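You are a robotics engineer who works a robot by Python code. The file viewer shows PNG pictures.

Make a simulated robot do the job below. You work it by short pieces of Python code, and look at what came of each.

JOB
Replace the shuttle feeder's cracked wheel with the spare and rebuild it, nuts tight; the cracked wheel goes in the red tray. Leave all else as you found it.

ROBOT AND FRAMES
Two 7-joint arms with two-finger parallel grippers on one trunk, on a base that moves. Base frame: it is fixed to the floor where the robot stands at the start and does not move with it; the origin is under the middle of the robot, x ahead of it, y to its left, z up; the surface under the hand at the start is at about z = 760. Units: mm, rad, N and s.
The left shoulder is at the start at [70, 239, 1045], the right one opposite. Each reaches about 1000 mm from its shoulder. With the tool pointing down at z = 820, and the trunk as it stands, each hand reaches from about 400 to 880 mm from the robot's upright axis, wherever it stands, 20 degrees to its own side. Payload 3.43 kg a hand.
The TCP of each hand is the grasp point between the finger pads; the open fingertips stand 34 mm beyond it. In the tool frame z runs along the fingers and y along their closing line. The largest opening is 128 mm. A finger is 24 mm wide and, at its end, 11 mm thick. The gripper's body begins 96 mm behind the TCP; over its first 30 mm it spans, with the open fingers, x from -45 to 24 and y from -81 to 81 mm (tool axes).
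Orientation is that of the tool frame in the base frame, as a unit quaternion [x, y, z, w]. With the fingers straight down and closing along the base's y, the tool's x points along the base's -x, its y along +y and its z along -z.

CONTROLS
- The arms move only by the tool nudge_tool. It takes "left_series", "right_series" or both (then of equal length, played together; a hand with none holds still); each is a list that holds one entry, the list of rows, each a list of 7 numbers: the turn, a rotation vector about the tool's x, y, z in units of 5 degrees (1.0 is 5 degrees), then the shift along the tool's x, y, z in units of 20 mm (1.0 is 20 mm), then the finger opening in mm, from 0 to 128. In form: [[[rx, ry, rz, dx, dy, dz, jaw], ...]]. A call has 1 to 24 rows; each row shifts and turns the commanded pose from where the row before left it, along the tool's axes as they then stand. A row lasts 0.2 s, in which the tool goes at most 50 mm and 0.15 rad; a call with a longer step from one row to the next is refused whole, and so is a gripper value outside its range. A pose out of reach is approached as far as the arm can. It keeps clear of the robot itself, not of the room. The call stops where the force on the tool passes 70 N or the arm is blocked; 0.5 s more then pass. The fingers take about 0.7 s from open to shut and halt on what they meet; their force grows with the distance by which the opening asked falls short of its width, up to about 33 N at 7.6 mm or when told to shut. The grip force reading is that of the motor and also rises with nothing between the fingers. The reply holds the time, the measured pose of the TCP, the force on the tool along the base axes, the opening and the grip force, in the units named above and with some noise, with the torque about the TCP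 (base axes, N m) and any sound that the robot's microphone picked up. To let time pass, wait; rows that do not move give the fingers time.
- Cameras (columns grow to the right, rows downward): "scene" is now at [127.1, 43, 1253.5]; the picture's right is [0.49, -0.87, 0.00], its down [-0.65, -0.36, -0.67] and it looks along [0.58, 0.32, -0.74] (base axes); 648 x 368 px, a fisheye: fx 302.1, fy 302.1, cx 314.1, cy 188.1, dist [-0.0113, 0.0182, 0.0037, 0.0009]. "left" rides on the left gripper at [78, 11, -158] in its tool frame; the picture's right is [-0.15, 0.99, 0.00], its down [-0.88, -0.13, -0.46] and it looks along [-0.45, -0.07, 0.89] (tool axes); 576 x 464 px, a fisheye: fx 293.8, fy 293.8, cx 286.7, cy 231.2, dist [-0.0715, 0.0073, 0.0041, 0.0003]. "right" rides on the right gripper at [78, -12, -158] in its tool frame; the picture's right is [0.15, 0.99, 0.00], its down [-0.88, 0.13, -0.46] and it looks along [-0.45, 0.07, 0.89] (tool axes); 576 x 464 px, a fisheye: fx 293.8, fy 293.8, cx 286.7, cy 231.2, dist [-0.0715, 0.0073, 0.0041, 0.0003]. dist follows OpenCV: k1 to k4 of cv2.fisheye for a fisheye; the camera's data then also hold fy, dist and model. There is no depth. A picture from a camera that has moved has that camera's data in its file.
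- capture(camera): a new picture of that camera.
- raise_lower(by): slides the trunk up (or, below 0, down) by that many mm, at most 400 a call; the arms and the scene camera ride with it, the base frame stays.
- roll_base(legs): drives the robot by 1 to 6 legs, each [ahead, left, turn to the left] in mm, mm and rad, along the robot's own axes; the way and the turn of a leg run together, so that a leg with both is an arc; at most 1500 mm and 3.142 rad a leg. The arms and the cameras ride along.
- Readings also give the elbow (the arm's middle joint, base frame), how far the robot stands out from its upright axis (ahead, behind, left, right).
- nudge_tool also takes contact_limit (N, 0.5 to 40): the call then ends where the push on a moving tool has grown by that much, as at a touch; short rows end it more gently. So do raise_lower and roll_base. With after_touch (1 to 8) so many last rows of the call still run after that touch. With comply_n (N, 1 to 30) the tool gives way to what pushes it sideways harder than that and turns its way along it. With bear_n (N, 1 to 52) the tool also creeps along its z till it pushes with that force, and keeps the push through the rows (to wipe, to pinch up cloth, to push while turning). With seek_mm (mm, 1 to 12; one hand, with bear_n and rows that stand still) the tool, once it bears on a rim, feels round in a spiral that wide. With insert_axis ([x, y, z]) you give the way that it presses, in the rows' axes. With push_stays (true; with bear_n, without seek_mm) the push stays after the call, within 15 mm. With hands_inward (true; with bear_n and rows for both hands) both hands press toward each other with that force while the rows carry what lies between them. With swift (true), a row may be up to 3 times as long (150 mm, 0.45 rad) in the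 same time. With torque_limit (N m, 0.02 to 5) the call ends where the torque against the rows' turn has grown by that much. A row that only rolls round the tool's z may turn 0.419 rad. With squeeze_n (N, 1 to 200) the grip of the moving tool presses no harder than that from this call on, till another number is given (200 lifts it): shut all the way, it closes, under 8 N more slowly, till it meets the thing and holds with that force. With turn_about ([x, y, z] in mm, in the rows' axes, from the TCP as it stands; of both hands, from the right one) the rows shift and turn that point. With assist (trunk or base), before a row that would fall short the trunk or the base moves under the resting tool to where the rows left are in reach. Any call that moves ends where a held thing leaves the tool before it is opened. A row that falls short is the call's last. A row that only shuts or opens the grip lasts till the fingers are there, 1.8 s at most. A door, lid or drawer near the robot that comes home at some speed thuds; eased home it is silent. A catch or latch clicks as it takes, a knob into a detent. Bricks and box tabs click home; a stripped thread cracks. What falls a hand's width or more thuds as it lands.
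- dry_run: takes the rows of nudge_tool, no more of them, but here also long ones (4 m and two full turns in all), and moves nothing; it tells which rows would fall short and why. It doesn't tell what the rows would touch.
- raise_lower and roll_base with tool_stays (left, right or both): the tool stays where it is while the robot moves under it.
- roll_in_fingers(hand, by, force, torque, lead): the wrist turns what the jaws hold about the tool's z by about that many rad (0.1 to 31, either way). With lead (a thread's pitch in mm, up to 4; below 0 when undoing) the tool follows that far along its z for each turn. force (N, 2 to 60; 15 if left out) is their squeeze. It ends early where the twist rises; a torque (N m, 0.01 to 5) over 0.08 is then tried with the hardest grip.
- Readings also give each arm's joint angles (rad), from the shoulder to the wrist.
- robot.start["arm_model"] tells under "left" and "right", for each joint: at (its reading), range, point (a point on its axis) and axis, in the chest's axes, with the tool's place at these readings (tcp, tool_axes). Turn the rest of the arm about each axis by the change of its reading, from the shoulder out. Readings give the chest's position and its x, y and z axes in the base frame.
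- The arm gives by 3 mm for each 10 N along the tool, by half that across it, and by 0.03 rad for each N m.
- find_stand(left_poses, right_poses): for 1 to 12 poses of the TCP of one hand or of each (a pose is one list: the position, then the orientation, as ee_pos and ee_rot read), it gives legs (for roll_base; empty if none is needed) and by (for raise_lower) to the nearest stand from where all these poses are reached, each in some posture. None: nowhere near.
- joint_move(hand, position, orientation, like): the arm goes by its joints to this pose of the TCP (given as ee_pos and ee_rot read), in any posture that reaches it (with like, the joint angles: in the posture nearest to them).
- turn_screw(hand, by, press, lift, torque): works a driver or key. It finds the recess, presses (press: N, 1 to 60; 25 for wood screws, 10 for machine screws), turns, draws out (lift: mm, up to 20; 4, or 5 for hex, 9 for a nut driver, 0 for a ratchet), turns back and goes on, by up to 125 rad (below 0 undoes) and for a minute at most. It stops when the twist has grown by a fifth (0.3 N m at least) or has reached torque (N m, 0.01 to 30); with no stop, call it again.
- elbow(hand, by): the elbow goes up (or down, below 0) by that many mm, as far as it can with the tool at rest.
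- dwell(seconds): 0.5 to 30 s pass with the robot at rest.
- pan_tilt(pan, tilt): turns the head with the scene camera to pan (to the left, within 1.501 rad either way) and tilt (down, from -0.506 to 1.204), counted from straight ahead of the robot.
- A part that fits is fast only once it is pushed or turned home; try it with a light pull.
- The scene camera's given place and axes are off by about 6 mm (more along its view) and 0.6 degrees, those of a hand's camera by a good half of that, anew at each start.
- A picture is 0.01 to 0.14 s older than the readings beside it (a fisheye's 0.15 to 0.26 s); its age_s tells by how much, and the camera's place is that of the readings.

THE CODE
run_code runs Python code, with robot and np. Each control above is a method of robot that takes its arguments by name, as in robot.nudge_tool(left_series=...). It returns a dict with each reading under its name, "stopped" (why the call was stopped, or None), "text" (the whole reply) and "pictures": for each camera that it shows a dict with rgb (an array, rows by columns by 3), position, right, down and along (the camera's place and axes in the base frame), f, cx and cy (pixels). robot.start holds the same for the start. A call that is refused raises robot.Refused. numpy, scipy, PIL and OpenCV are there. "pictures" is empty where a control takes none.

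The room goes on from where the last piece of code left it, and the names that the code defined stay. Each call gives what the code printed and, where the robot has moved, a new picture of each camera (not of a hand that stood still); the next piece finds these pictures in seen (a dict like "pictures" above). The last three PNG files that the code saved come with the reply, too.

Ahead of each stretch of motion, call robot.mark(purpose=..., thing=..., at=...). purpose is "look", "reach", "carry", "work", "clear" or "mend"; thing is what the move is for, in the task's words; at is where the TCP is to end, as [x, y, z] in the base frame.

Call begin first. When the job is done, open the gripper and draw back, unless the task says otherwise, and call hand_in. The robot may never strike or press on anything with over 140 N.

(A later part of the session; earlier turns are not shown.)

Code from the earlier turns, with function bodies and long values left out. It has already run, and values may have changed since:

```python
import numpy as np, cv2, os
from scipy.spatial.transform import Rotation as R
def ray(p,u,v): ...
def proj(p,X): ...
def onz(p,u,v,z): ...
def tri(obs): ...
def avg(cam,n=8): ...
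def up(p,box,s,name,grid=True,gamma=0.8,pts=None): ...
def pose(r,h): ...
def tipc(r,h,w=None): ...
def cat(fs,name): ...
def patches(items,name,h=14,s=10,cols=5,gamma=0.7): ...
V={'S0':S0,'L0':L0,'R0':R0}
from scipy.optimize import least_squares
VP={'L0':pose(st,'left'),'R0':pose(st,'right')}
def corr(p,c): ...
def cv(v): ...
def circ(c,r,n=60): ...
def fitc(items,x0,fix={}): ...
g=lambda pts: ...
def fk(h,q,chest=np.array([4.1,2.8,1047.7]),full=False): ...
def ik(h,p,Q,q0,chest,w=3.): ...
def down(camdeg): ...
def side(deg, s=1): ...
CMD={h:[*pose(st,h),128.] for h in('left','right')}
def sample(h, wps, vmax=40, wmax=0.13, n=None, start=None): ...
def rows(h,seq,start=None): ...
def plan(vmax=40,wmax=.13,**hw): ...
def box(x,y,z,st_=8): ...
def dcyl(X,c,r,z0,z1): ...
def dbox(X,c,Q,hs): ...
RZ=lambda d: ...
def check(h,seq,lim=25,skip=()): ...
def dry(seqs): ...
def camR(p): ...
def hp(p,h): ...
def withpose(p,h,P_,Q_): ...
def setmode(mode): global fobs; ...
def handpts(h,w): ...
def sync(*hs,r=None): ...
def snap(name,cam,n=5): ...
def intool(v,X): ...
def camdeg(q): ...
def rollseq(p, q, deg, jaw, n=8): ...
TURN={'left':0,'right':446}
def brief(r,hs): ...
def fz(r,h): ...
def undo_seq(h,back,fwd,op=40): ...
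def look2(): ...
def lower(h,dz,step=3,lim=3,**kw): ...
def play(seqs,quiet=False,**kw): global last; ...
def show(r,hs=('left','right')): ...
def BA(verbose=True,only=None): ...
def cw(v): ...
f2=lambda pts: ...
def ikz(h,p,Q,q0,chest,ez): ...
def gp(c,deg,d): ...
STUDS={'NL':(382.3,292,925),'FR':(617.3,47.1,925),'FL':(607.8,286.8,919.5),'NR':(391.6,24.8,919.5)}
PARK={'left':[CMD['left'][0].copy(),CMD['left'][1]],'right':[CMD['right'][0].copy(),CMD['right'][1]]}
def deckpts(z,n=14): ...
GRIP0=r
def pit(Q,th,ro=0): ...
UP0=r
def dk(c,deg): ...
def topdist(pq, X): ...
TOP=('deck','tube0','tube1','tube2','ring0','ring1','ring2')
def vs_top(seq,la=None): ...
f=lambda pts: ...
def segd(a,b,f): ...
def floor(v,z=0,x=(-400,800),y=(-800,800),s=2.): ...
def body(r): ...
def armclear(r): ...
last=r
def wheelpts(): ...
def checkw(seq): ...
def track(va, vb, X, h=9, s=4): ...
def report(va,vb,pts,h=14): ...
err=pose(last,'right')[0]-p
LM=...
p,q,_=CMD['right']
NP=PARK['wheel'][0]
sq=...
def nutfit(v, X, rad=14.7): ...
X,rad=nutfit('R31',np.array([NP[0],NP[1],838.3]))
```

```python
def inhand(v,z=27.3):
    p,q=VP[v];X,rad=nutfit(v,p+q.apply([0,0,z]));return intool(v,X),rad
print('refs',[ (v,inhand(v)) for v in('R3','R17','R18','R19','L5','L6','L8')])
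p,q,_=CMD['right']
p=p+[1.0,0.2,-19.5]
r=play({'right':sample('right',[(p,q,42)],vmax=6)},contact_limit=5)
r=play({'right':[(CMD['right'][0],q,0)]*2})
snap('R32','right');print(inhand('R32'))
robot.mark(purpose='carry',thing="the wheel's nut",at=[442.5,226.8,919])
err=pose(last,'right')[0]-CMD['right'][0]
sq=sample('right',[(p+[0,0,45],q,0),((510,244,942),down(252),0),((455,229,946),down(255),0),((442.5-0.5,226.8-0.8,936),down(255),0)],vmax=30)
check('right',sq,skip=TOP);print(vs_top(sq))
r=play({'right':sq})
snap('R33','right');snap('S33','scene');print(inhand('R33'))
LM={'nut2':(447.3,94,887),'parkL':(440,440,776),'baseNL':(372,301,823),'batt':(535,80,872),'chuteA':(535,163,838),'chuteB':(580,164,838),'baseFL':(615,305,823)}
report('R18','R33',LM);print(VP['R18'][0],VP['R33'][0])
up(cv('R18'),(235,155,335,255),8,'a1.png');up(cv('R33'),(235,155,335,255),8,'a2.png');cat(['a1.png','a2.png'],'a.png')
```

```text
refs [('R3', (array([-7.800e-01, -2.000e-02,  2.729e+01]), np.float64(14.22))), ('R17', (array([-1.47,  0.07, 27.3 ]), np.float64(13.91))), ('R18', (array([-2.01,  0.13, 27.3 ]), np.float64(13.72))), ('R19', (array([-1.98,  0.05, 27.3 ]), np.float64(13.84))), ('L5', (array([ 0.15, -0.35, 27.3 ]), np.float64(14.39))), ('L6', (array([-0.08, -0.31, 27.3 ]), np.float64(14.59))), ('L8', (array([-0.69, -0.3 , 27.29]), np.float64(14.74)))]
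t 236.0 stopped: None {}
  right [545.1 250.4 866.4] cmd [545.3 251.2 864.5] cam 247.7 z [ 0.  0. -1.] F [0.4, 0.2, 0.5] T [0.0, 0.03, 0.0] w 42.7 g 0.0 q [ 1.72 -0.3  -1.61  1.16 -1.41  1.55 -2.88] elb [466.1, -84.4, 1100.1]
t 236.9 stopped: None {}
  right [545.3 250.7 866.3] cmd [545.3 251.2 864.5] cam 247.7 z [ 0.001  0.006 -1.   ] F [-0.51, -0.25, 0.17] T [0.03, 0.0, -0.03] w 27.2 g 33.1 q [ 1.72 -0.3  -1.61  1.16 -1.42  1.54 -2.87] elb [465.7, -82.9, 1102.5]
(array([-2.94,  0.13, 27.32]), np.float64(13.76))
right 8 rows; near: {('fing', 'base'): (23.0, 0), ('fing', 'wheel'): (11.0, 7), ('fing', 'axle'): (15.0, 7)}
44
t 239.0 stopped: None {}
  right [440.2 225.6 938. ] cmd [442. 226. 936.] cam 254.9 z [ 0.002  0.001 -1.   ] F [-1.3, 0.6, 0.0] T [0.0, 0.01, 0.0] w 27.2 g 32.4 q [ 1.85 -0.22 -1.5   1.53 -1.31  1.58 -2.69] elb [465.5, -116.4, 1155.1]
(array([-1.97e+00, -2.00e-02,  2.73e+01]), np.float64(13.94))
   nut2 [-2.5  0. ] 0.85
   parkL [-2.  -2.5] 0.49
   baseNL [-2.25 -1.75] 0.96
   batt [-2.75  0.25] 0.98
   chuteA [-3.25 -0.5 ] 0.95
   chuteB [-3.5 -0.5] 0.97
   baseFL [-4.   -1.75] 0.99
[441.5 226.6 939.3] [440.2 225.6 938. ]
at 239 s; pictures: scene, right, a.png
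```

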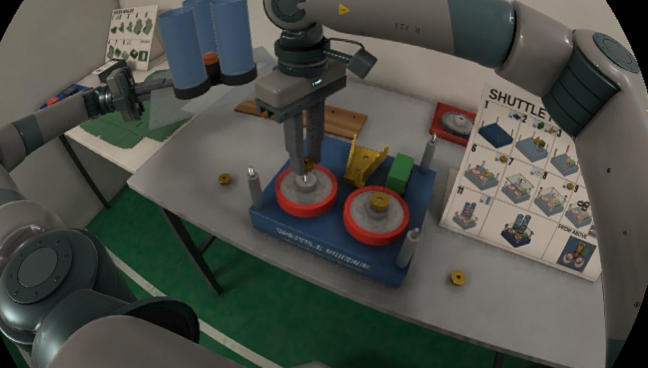

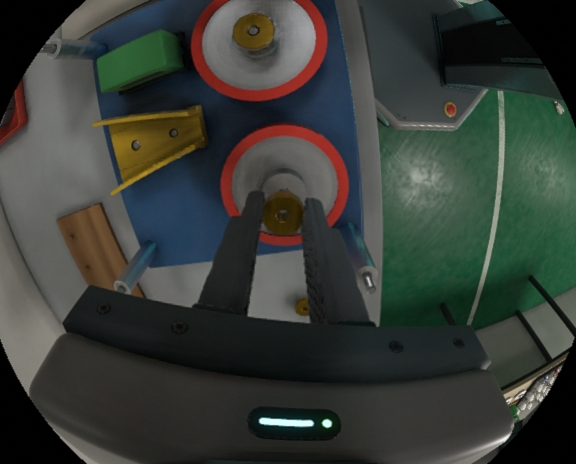

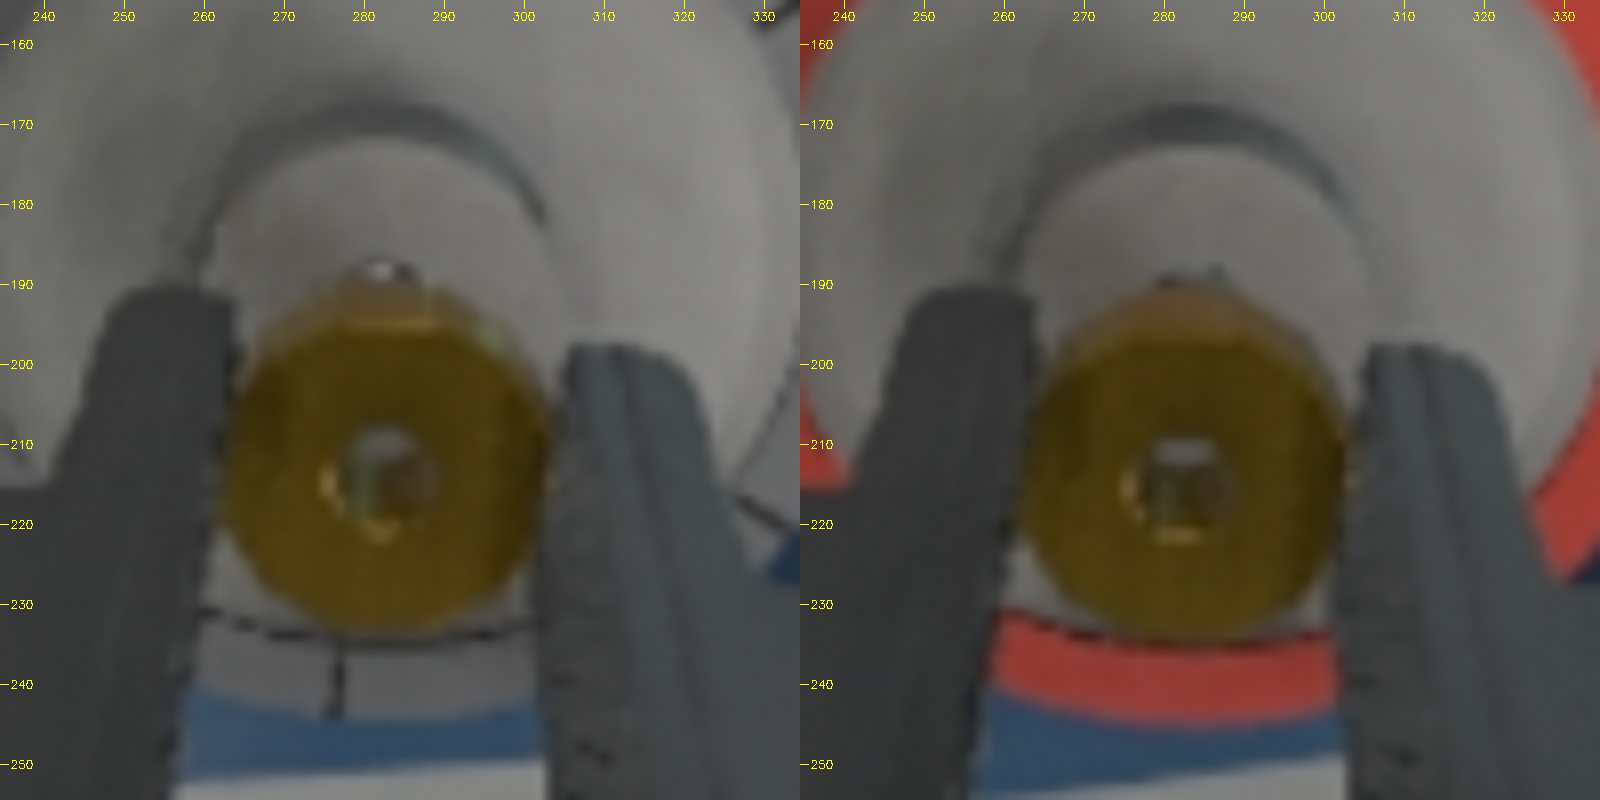

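```python
p,q,_=CMD['right'];p=p+[-0.2,-0.2,0]
r=play({'right':[(p-[0,0,dz],q,0) for dz in np.arange(2,25,2)]},contact_limit=5)
snap('R34','right');up(cv('R34'),(235,155,335,255),8,'a.png')
```

```text
t 241.1 stopped: stopped in row 8 (right hand): the force on the tool changed by as much as was asked; the commanded pose now l {}
  right [440.9 227.  927.9] cmd [441.8 225.8 927.9] cam 254.9 z [ 0.     0.003 -1.   ] F [-0.2, -0.7, -0.6] T [0.01, -0.09, 0.04] w 27.2 g 33.3 q [ 1.83 -0.22 -1.51  1.54 -1.32  1.57 -2.69] elb [469.2, -116.3, 1152.9]
at 241 s; pictures: scene, right, a.png
```

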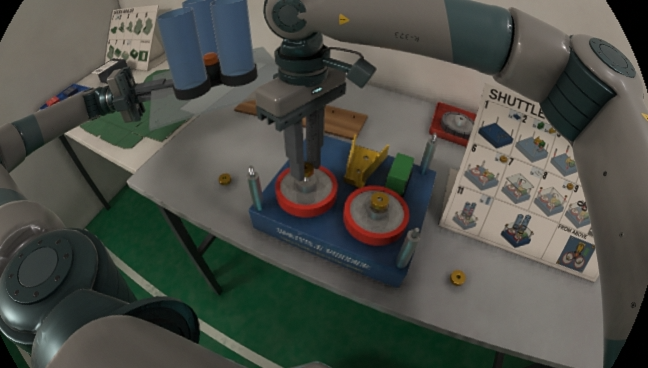

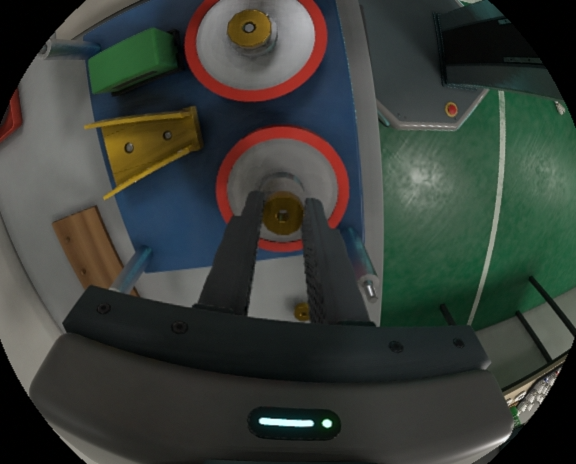

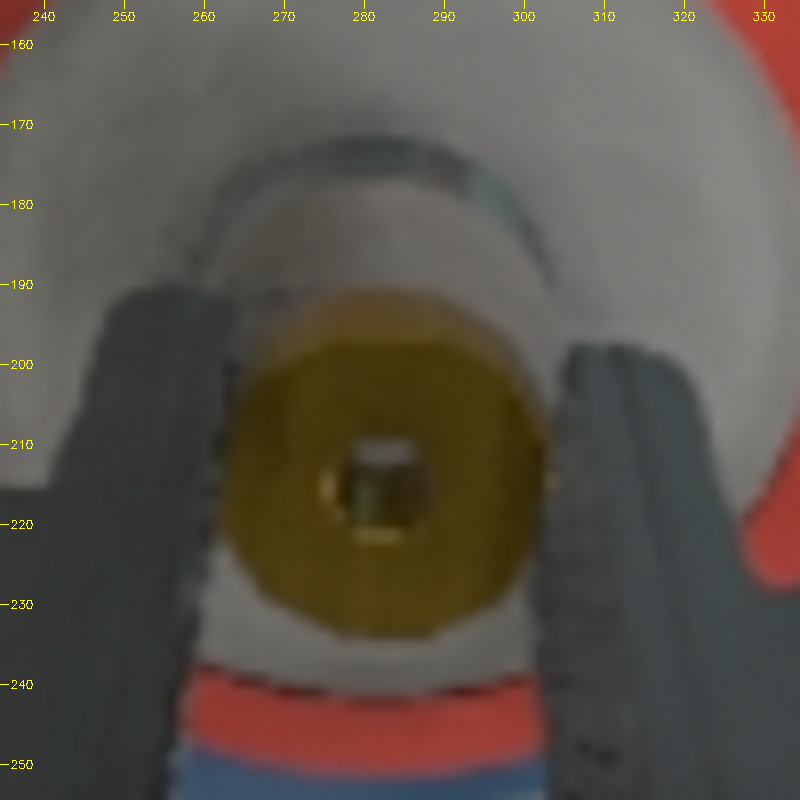

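```python
p,q,_=CMD['right'];p=p+[-1.0,-1.5,0.3]
r=play({'right':[(p,q,0)]*2},quiet=True)
def still(h,n,jaw=0,**kw):
    global last
    r=robot.nudge_tool(**{h+'_series':[[[0,0,0,0,0,0,jaw]]*n]},**kw);last=r;return r
r=still('right',5,bear_n=8,seek_mm=3);sync('right');show(r,('right',));print(r['text'][-500:])
snap('R35','right');up(cv('R35'),(235,155,335,255),8,'a.png')
```

```text
t 249.2 stopped: stopped in row 5 (right hand): it sank and bears again, or is held from two sides; the commanded pose is now t {}
  right [442.2 225.1 919.8] cmd [442.2 225.1 919.8] cam 254.8 z [-0.006  0.008 -1.   ] F [-0.2, -0.17, 6.54] T [0.03, -0.04, 0.0] w 27.2 g 32.5 q [ 1.81 -0.22 -1.52  1.54 -1.34  1.57 -2.69] elb [470.3, -115.7, 1142.9]
  extra {'the right tool went since the first touch': [2.8, 0.6, -8.5]}
ut the tool's z of: [4.363, -0.349]
the right tool went since the first touch: [2.8, 0.6, -8.5]
trunk travel left (down, up): [-524.0, 416.0]
robot x, y, heading: [2.0, -0.3, -0.006]
stands out: [545.0, 299.0, 863.0, 307.0]
chest position: [6.6, 4.2, 1048.5]
chest axes: [[1.0, -0.0058, -0.0037], [0.0058, 1.0, -0.0044], [0.0037, 0.0043, 1.0]]
head pan, tilt: [0.508, 0.836]
stopped in row 5 (right hand): it sank and bears again, or is held from two sides; the commanded pose is now the measured one
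at 249 s; pictures: scene, right, a.png
```

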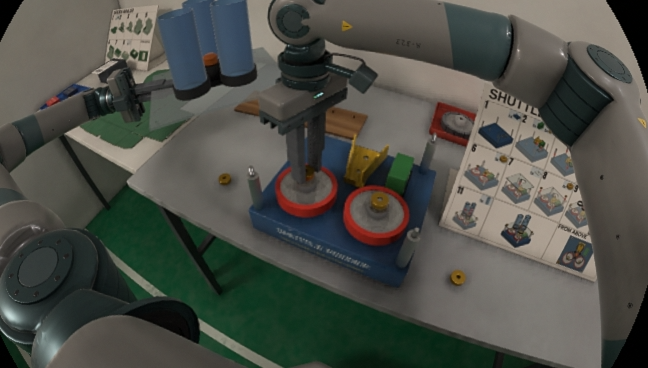

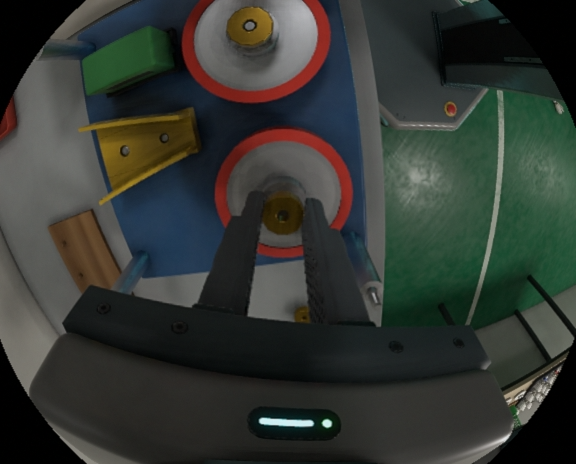

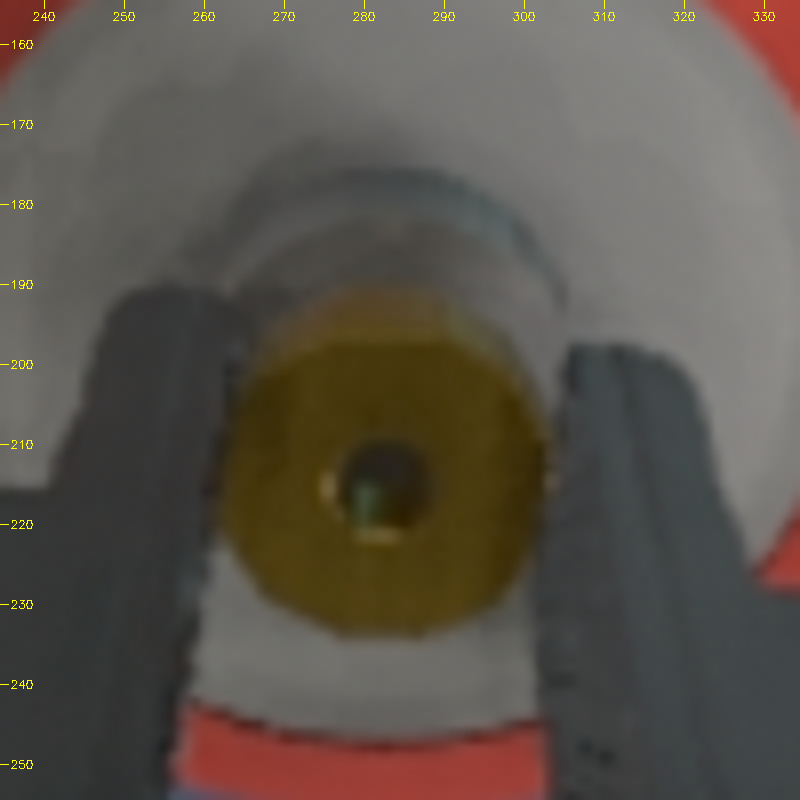

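```python
robot.mark(purpose='work',thing="screw on the wheel's nut",at=[442.3,226.6,914.5])
AXS={'right':np.array([442.3,226.6])}
def startseq(h,ax,off,c0,deg,z0,press=2.0):
    n=int(np.ceil(deg/8.3));s=[]
    for i in range(1,n+1):
        Q_=down(c0-deg*i/n);s.append((np.array([ax[0],ax[1],z0-press-1.25*deg/360*i/n])-Q_.apply([off,0,0]),Q_,0))
    return s
sq=startseq('right',AXS['right'],-1.2,254.8,175,919.8)
TURN['right']=175
r=play({'right':sq},torque_limit=0.2)
p,q,_=CMD['right']
r=play({'right':[(p+[0,0,5.0],q,0)]*3})
```

```text
t 254.2 stopped: None {}
  right [442.  228.3 917.7] cmd [442.5 227.8 917.2] cam 80.0 z [ 0.  0. -1.] F [-2.5, -2.1, 4.1] T [0.0, -0.04, 0.0] w 27.2 g 31.9 q [ 2.08 -0.25 -1.8   1.53 -1.04  1.26  0.24] elb [430.0, -102.4, 1236.2]
t 254.8 stopped: None {}
  right [442.1 228.4 917.8] cmd [442.5 227.8 922.2] cam 79.8 z [-0.    -0.003 -1.   ] F [-2.12, -1.48, -5.77] T [0.07, -0.05, 0.0] w 27.2 g 32.9 q [ 2.08 -0.25 -1.8   1.53 -1.04  1.26  0.24] elb [430.0, -102.4, 1236.2]
at 255 s; pictures: scene, right
```

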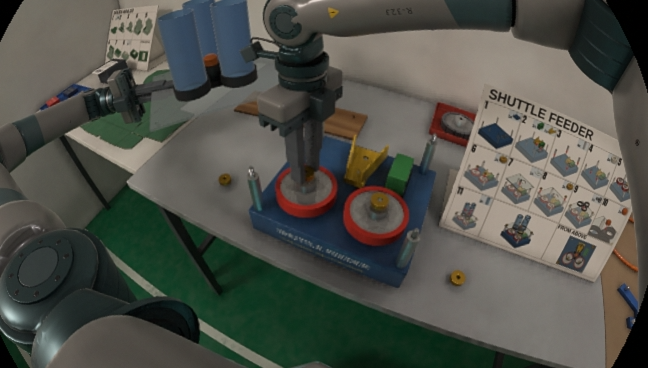

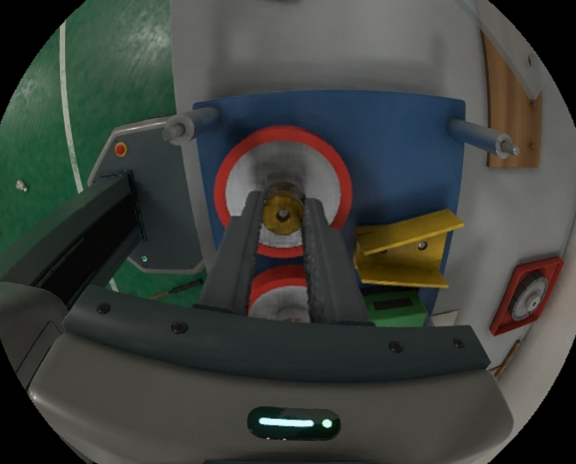

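```python
ZT={'right':918.0}
def tight_seq(h,c0,fwd=180,n=8,op=40):
    p,q,j=CMD[h];P_=np.array([*AXS[h],ZT[h]])
    s=[(P_,q,0),(P_,q,op)]
    back=(c0-camdeg(q))%360
    s+=rollseq(P_,q,back,op,max(1,int(np.ceil(back/22.6))));q=s[-1][1]
    ZT[h]-=1.25*fwd/360;P_=np.array([*AXS[h],ZT[h]])
    s+=[(P_,q,33),(P_,q,0)]
    return s,rollseq(P_,q,-fwd,0,n)
def stroke(hs,c0,n=8,lim=0.15):
    ab={h:tight_seq(h,c0[h],180,n) for h in hs}
    m=max(len(ab[h][0]) for h in hs)
    A={h:[ab[h][0][0]]*(m-len(ab[h][0]))+ab[h][0] for h in hs}
    r=play(A,quiet=True)
    assert not r['stopped'],r['stopped']
    r=play({h:ab[h][1] for h in hs},quiet=True,torque_limit=lim)
    for h in hs:
        if r['stopped']: sync(h)
        TURN[h]+=round((c0[h]-camdeg(CMD[h][1])+20)%360-20)
    brief(r,hs);return r
for k in range(5):
    r=stroke(['right'],{'right':260})
    if r['stopped']: break
snap('R36','right');up(cv('R36'),(235,155,335,255),8,'a.png')
```

```text
t 260.6 None | right 355 [441.7, 226.3, 917.6] F[-2.0, -3.3, 0.5] T[0.01, -0.08, 0.03] w27.2
t 266.3 None | right 535 [443.1, 226.4, 916.2] F[-1.2, -3.5, -0.1] T[0.07, -0.08, 0.04] w27.2
t 272.0 None | right 715 [443.2, 225.5, 916.4] F[-2.4, -3.7, 0.0] T[0.06, -0.09, 0.03] w27.2
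t 278.1 None | right 895 [442.6, 226.1, 914.6] F[-0.5, -6.1, -0.8] T[0.0, -0.08, 0.07] w27.2
t 283.9 None | right 1075 [442.0, 225.2, 914.4] F[-0.6, -4.2, -0.5] T[0.02, -0.06, 0.04] w27.2
at 284 s; pictures: scene, right, a.png
```

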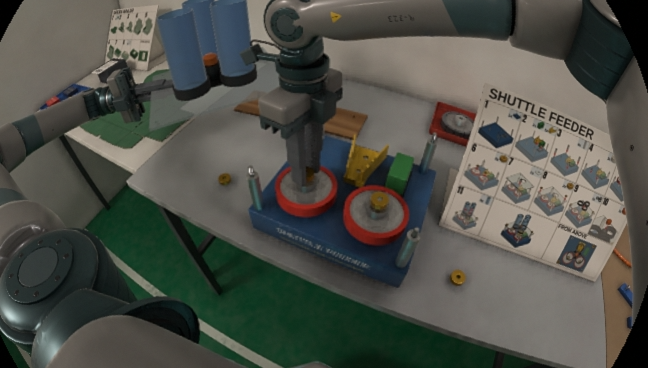

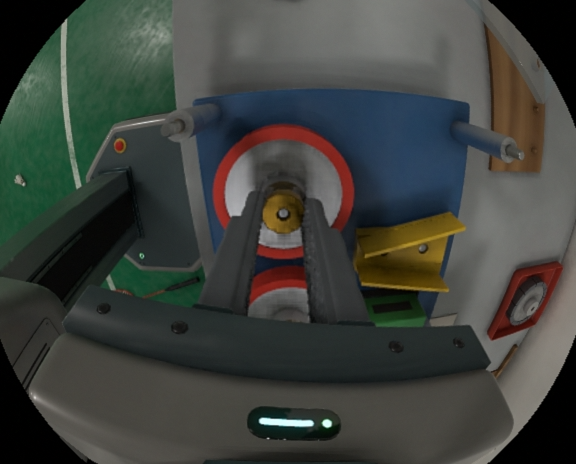

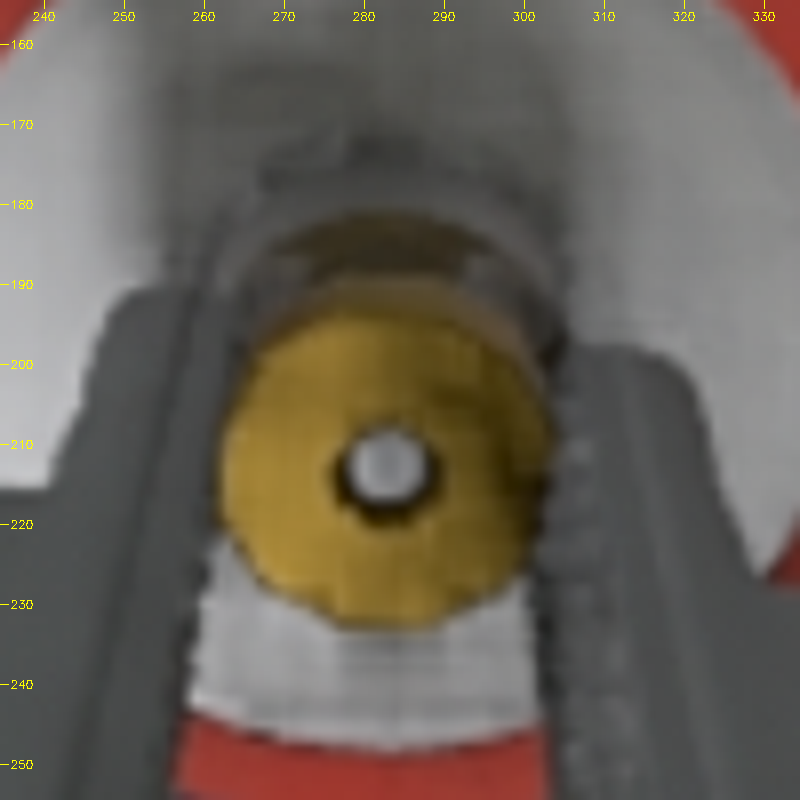

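```python
AXS['right']=AXS['right']+[-0.1,-0.4]
for k in range(4):
    ZT['right']=max(ZT['right'],914.4)
    r=stroke(['right'],{'right':260},n=14,lim=0.15)
    if r['stopped']: break
show(r,('right',))
snap('R37','right');up(cv('R37'),(235,155,335,255),8,'a.png')
```

```text
t 290.8 None | right 1255 [442.0, 225.4, 914.6] F[-0.1, -3.5, 3.6] T[-0.17, -0.17, 0.03] w27.2
t 297.8 stopped in row 14 (right hand): the torque grew by the amount asked; the commanded pose is now the measured one | right 1429 [442.7, 226.2, 914.7] F[0.4, -0.9, 0.5] T[0.07, -0.1, -0.2] w27.2
t 297.8 stopped: stopped in row 14 (right hand): the torque grew by the amount asked; the commanded pose is now the measured on {}
  right [442.7 226.2 914.7] cmd [442.7 226.2 914.7] cam 85.7 z [-0.001 -0.001 -1.   ] F [0.4, -0.9, 0.5] T [0.07, -0.1, -0.2] w 27.2 g 32.7 q [ 2.02 -0.24 -1.74  1.53 -1.11  1.33  0.18] elb [442.4, -107.9, 1216.4]
at 298 s; pictures: scene, right, a.png
```

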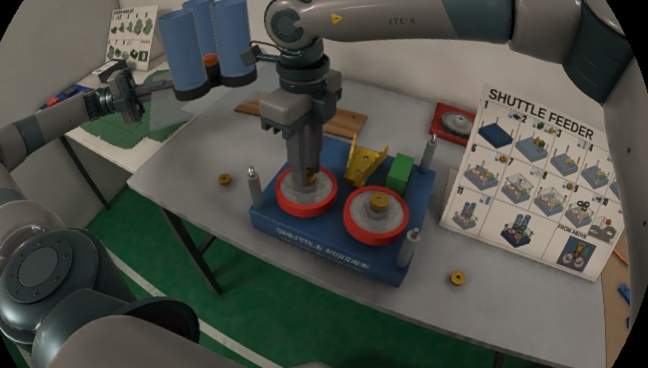

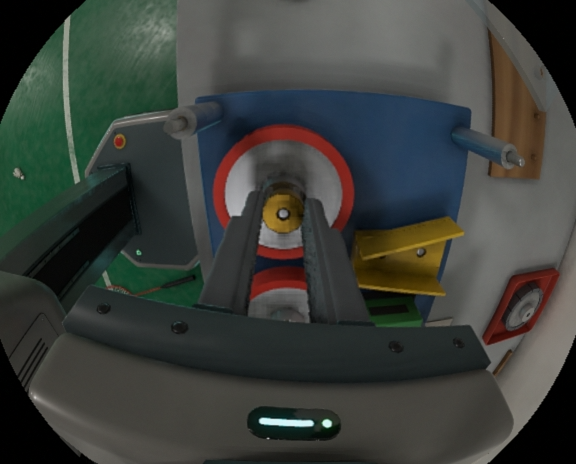

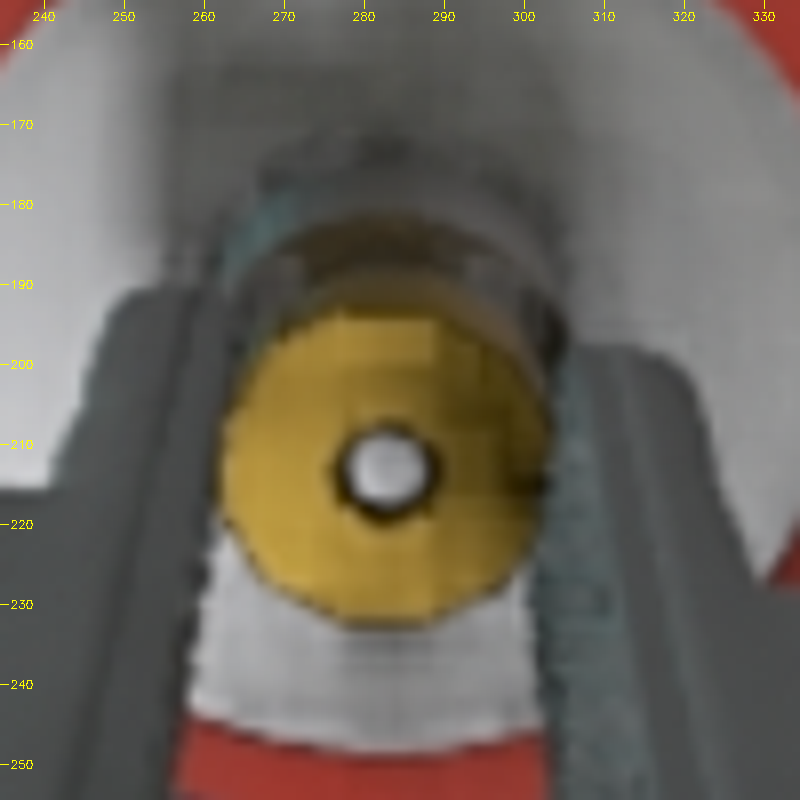

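```python
def snug(h,goal=0.35,step=1.5,nmax=20):
    for k in range(nmax):
        p,q,j=CMD[h];q2=q*R.from_rotvec([0,0,np.radians(step)])
        r=play({h:[(p,q2,0)]},quiet=True);T=r[h+'_wrist_torque'][2]
        print(h,'cmd',round(camdeg(q2),1),'meas',round(camdeg(pose(r,h)[1]),1),'T',T,'w',r[h+'_gripper_width'],[v for k_,v in r.items() if 'sound' in k_ or 'heard' in k_])
        if T>=goal or r['stopped']: break
    return r
r=snug('right',0.33,2.0,10)
print(r['text'][-300:])
```

```text
right cmd 83.7 meas 85.2 T 0.22 w 27.2 []
right cmd 81.7 meas 83.4 T 0.24 w 27.2 []
right cmd 79.7 meas 81.6 T 0.24 w 27.2 []
right cmd 77.7 meas 79.5 T 0.29 w 27.2 []
right cmd 75.7 meas 77.5 T 0.3 w 27.2 []
right cmd 73.7 meas 75.6 T 0.29 w 27.2 []
right cmd 71.7 meas 73.4 T 0.33 w 27.2 []
s z of: [1.571, -3.491]
trunk travel left (down, up): [-524.0, 416.0]
robot x, y, heading: [2.0, -0.3, -0.006]
stands out: [526.0, 299.0, 863.0, 308.0]
chest position: [6.9, 4.6, 1047.9]
chest axes: [[1.0, -0.0059, -0.0038], [0.0059, 1.0, -0.004], [0.0038, 0.004, 1.0]]
head pan, tilt: [0.508, 0.836]
at 302 s; pictures: scene, right
```

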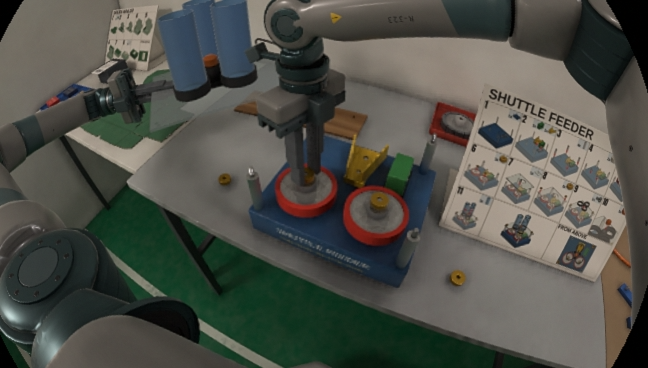

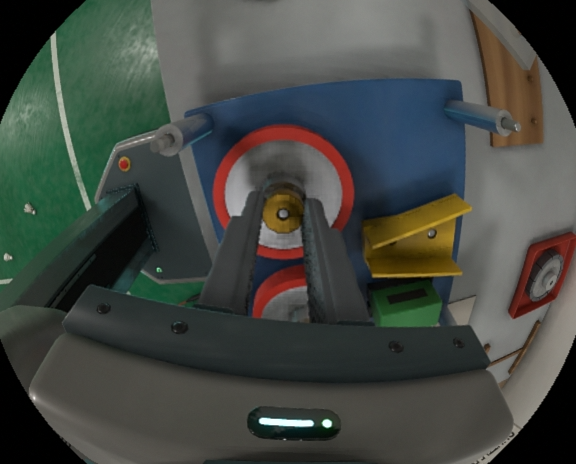

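```python
sync('right','left');CMD['left'][2]=0
p,q,_=CMD['right']
robot.mark(purpose='clear',thing="the wheel's nut",at=[445,-75,935])
r=play({'right':[(p,q,44),(p+[0,0,12],q,44),(p+[0,0,34],q*R.from_rotvec([0,0,-.1]),44)]})
snap('R38','right');snap('S38','scene');up(cv('S38'),(240,130,450,290),6,'a.png',gamma=.7)
sr=sample('right',[((442,190,975),down(105),44),((445,40,978),down(170),44),((445,-75,935),down(225),44)],n=22)+[(np.array([445,-75,935.]),down(225),44)]*7
Q0=pose(GRIP0,'left')[1];P0=pose(GRIP0,'left')[0];print(P0,Q0.as_matrix().round(4))
sl=[tuple(CMD['left'])]*5+sample('left',[dk((530,420,962),-72),dk((510,260,960),-98),(P0+[0,0,44],pit(Q0,0.002),0)],n=24)
print('top vs right hand',[round(topdist(a,b[0]+b[1].apply(np.vstack(list(handpts('right',46).values()))))) for a,b in zip(sl,sr)])
print('top vs studs',min(topdist(a,np.array(list(STUDS.values()))) for a in sl))
check('left',sl,skip=TOP);check('right',sr,skip=TOP)
print(np.abs(np.array(rows('left',sl))).max(0),np.abs(np.array(rows('right',sr))).max(0))
```

```text
t 303.8 stopped: None {}
  right [442.7 228.1 948.2] cmd [442.7 226.3 948.7] cam 78.5 z [-0.002 -0.001 -1.   ] F [1.0, 0.3, 0.5] T [0.0, 0.03, 0.02] w 44.0 g 0.1 q [ 2.07 -0.23 -1.71  1.5  -1.06  1.37  0.27] elb [434.1, -109.9, 1234.8]
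[528.4 267.4 907.1] [[ 0.9654  0.     -0.2607]
 [-0.2607  0.     -0.9654]
 [ 0.      1.      0.    ]]
top vs right hand [136, 141, 147, 154, 162, 160, 149, 140, 133, 128, 124, 121, 119, 117, 116, 116, 117, 120, 123, 127, 126, 120, 111, 101, 89, 76, 63, 53, 49]
top vs studs 24.128639693298236
left 29 rows; near: {}
right 29 rows; near: {}
[0.00351 0.57171 0.00336 0.31663 0.13856 0.77271 0.     ] [1.55800e-02 1.07600e-02 1.41263e+00 7.05390e-01 7.71650e-01 4.68930e-01
 4.40000e+01]
at 304 s; pictures: scene, right, a.png
```

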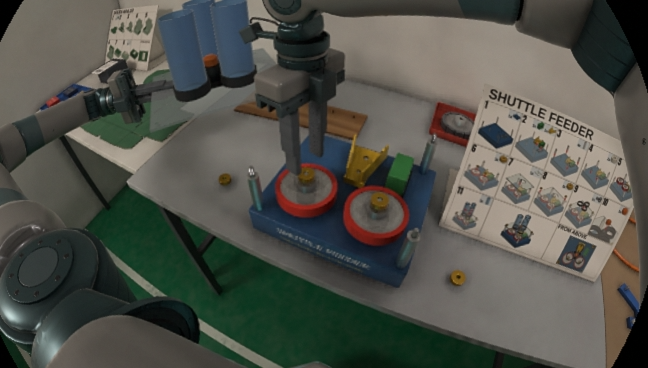

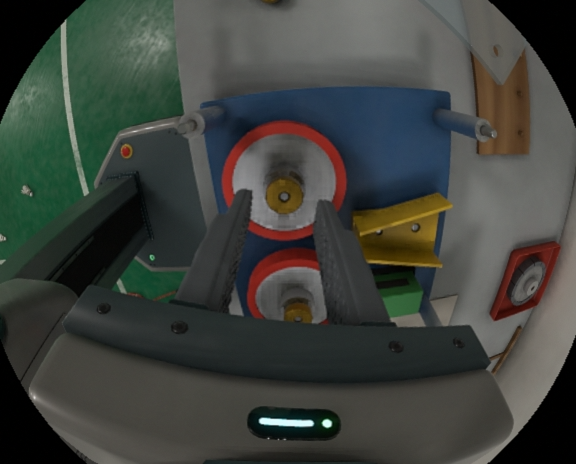

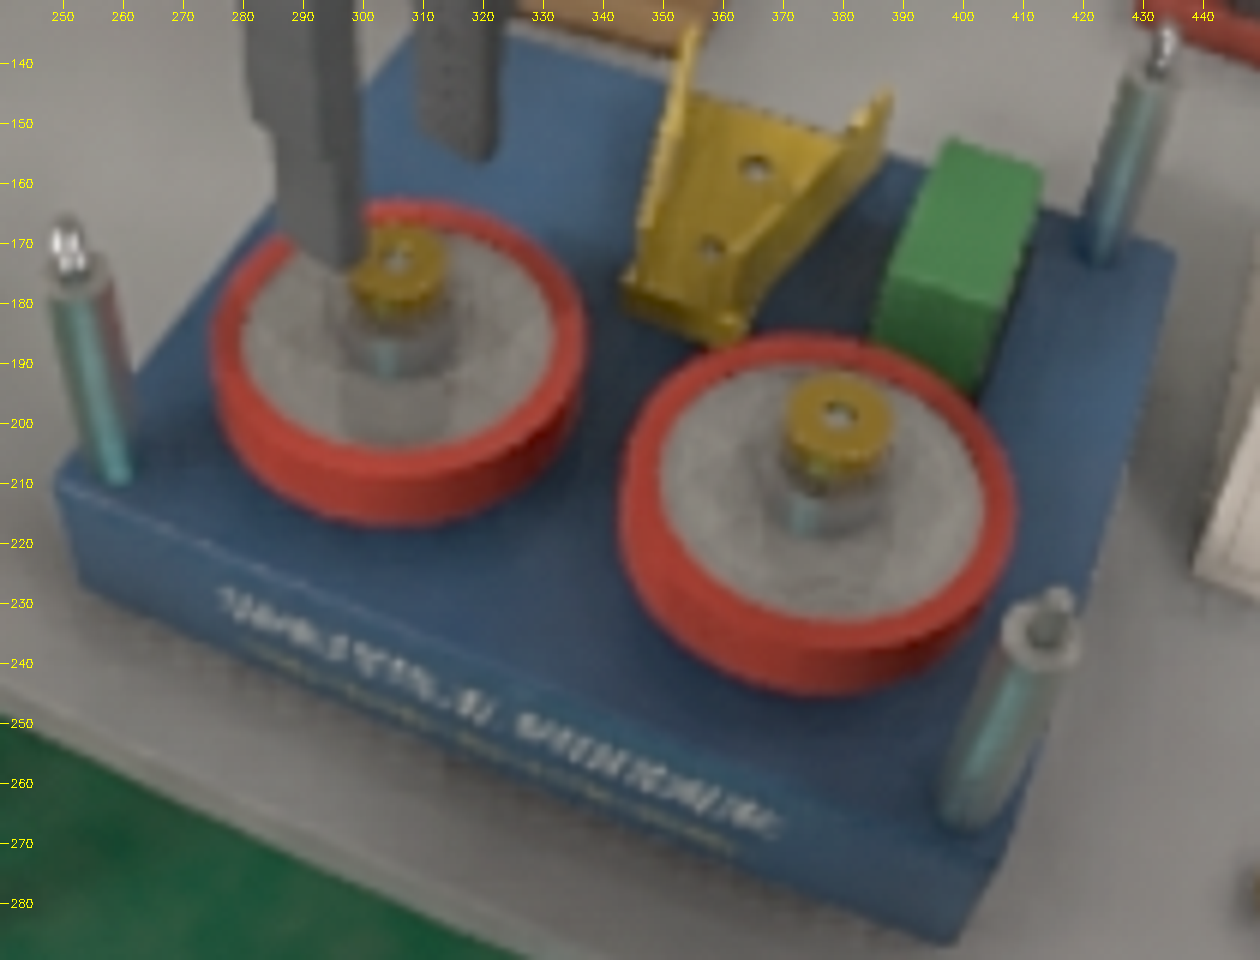

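```python
sr=sample('right',[((442,190,975),down(105),44),((445,40,978),down(170),44),((445,-75,935),down(225),44)],n=21)+[(np.array([445,-75,935.]),down(225),44)]*3
sl=[tuple(CMD['left'])]*2+sample('left',[dk((530,420,962),-72),dk((510,260,960),-98),(P0+[0,0,40],pit(Q0,0.002),0)],n=22)
print('top vs right hand',min(round(topdist(a,b[0]+b[1].apply(np.vstack(list(handpts('right',46).values()))))) for a,b in zip(sl,sr)))
print('top vs studs',min(topdist(a,np.array(list(STUDS.values()))) for a in sl));check('left',sl,skip=TOP)
pl={'left':sl,'right':sr};dry(pl)
robot.mark(purpose='carry',thing='the deck with carousel and tubes',at=P0.tolist())
r=play(pl)
snap('L39','left');snap('R39','right');snap('S39','scene')
up(cv('L14'),(100,10,330,345),3.5,'a1.png',gamma=.7);up(cv('L39'),(100,10,330,345),3.5,'a2.png',gamma=.7);cat(['a1.png','a2.png'],'a.png')
up(cv('R14'),(380,230,470,335),8,'a1.png',gamma=.7);up(cv('R39'),(380,230,470,335),8,'a2.png',gamma=.7);cat(['a1.png','a2.png'],'b.png')
```

```text
top vs right hand 49
top vs studs 20.128647693295488
left 24 rows; near: {}
every row is in reach
t 309.4 stopped: None {}
  left [529.9 267.9 947.3] cmd [528.4 267.4 947.1] cam 345.0 z [-0.259 -0.966 -0.003] F [-0.6, -0.4, -9.8] T [1.1, -0.29, -0.04] w 6.2 g 32.8 q [ 1.44  1.15 -1.65  1.61 -0.03  1.36 -0.21] elb [276.2, 616.9, 1016.4]
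  right [442.1 -74.6 933.4] cmd [445. -75. 935.] cam 224.2 z [ 0.003 -0.001 -1.   ] F [-0.6, 0.4, -0.6] T [-0.02, -0.01, 0.01] w 44.0 g 0.0 q [ 1.76  0.48 -1.41  2.19 -1.3   1.67 -2.18] elb [457.3, -411.4, 1121.5]
at 309 s; pictures: scene, right, left, a.png, b.png
```

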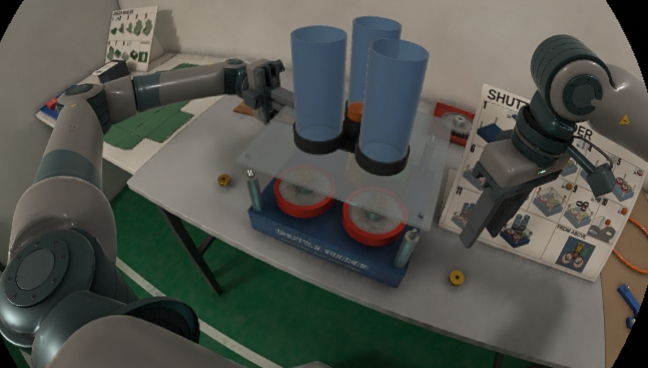

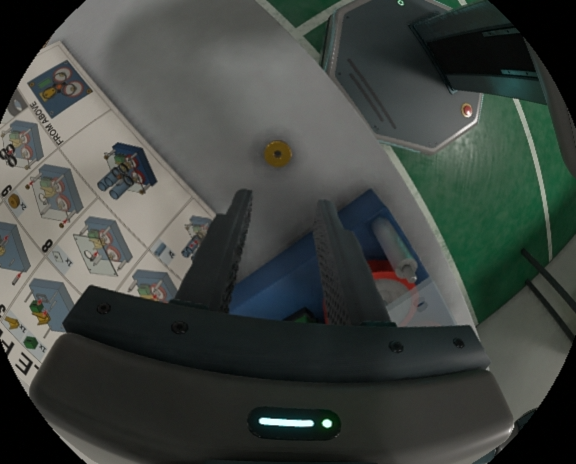

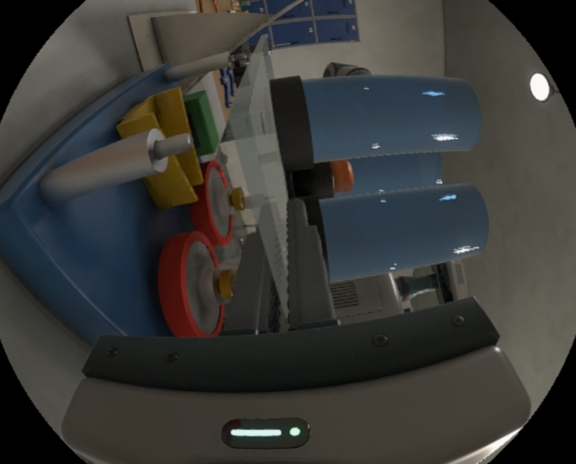

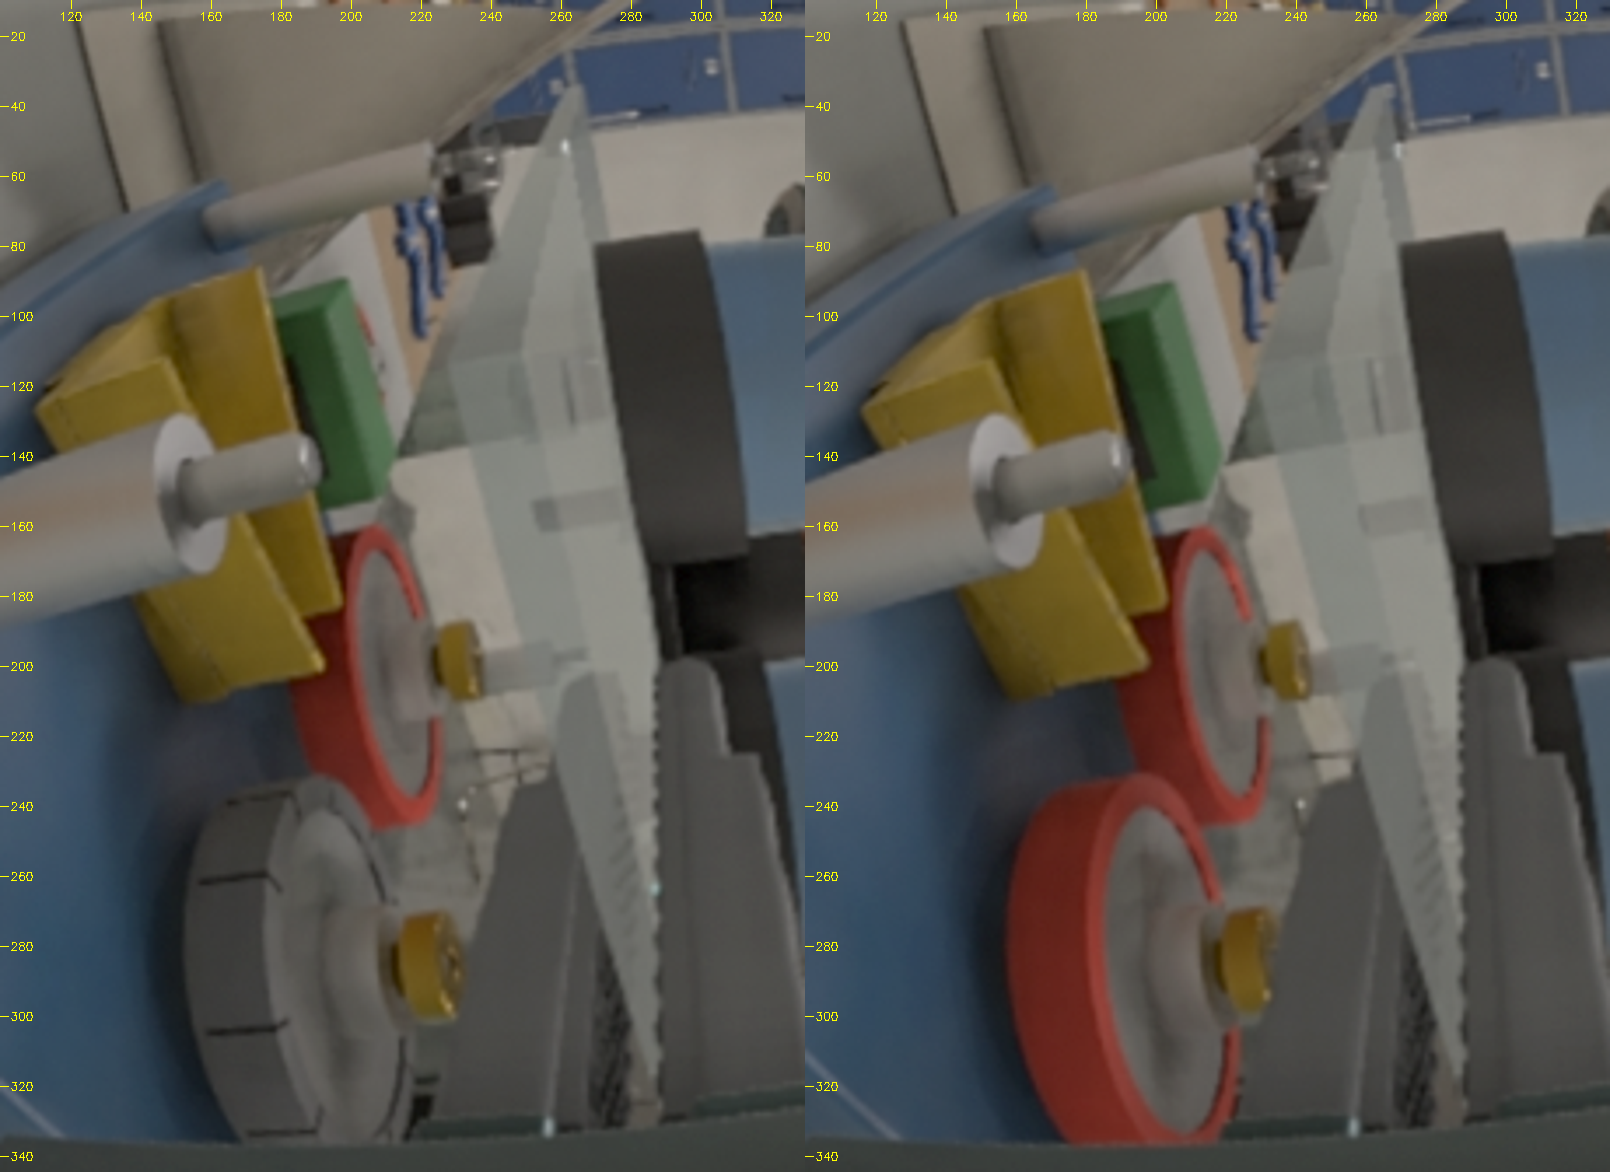

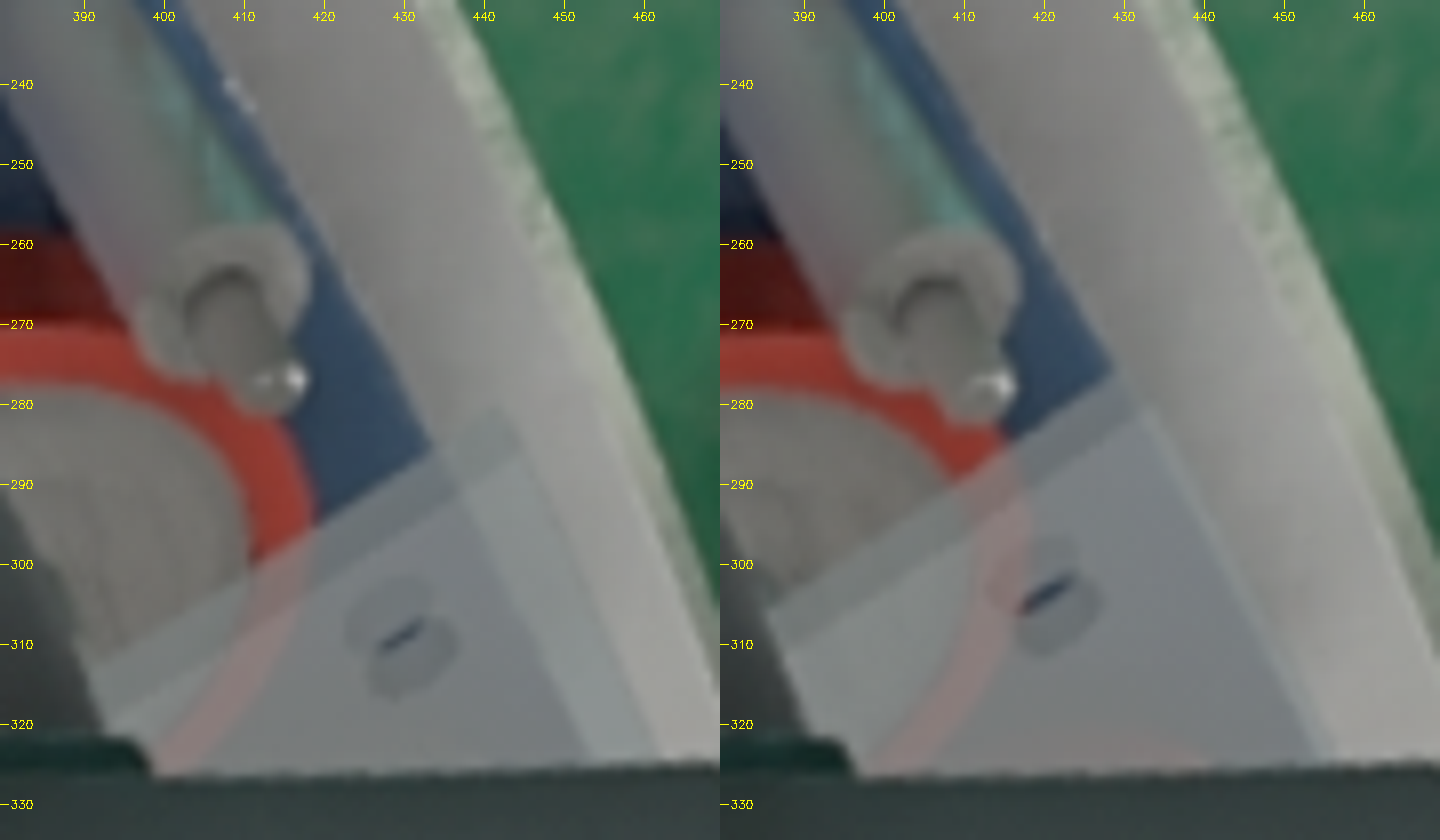

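```python
def deckz(r,xy):
    p,q=pose(r,'left');n=q.apply([0,1,0]);return p[2]-(n[0]*(xy[0]-p[0])+n[1]*(xy[1]-p[1]))/n[2]
z=deckz(last,(391.7,24.7));print(z,onz(cv('R39'),420.3,303.8,z)-onz(cv('R39'),411.8,279.8,920))
z=deckz(UP0,(391.7,24.7));print('when lifted',z,onz(cv('R14'),429.7,309.2,z)-onz(cv('R14'),413.5,278.7,920))
HL={k:Q0.inv().apply(np.array([c[0],c[1],P0[2]])-P0) for k,c in STUDS.items()}
def holes(r):
    p,q=pose(r,'left');return {k:(p+q.apply(v)-np.array([*STUDS[k][:2],0])).round(1) for k,v in HL.items()}
print(holes(last))
p,q,_=CMD['left']
tgt=np.array([p[0]-1.3,p[1]-0.4,932.5]);q=pit(q,0.003)*R.from_rotvec([0,-0.001,0])
r=play({'left':sample('left',[(tgt,q,0)],vmax=4)},contact_limit=4)
print(holes(r))
snap('L40','left');snap('R40','right');snap('S40','scene')
up(cv('L12'),(190,20,330,260),5,'a1.png',gamma=.7);up(cv('L40'),(190,20,330,260),5,'a2.png',gamma=.7);cat(['a1.png','a2.png'],'a.png')
up(cv('R40'),(390,255,440,310),14,'b1.png',gamma=.8);up(cv('S40'),(230,145,270,190),16,'b2.png',gamma=.8);cat(['b1.png','b2.png'],'b.png')
```

```text
946.4180911920248 [ 2.81752684  0.63884247 26.41809119]
when lifted 956.925474957687 [ 0.2954886  -0.53708294 36.92547496]
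{'NL': array([1.500e+00, 3.000e-01, 9.471e+02]), 'FR': array([1.800e+00, 6.000e-01, 9.469e+02]), 'FL': array([1.500e+00, 6.000e-01, 9.475e+02]), 'NR': array([1.800e+00, 3.000e-01, 9.464e+02])}
t 311.1 stopped: None {}
  left [527.3 267.9 932.8] cmd [527.1 267.  932.5] cam 345.0 z [-0.259 -0.966  0.003] F [0.1, -1.3, -10.5] T [1.08, -0.3, -0.02] w 6.2 g 32.7 q [ 1.41  1.15 -1.65  1.61 -0.03  1.36 -0.24] elb [278.9, 615.1, 1012.6]
{'NL': array([-1.10e+00,  3.00e-01,  9.33e+02]), 'FR': array([-8.000e-01,  6.000e-01,  9.332e+02]), 'FL': array([-1.100e+00,  6.000e-01,  9.326e+02]), 'NR': array([-8.000e-01,  3.000e-01,  9.337e+02])}
at 311 s; pictures: scene, left, a.png, b.png
```

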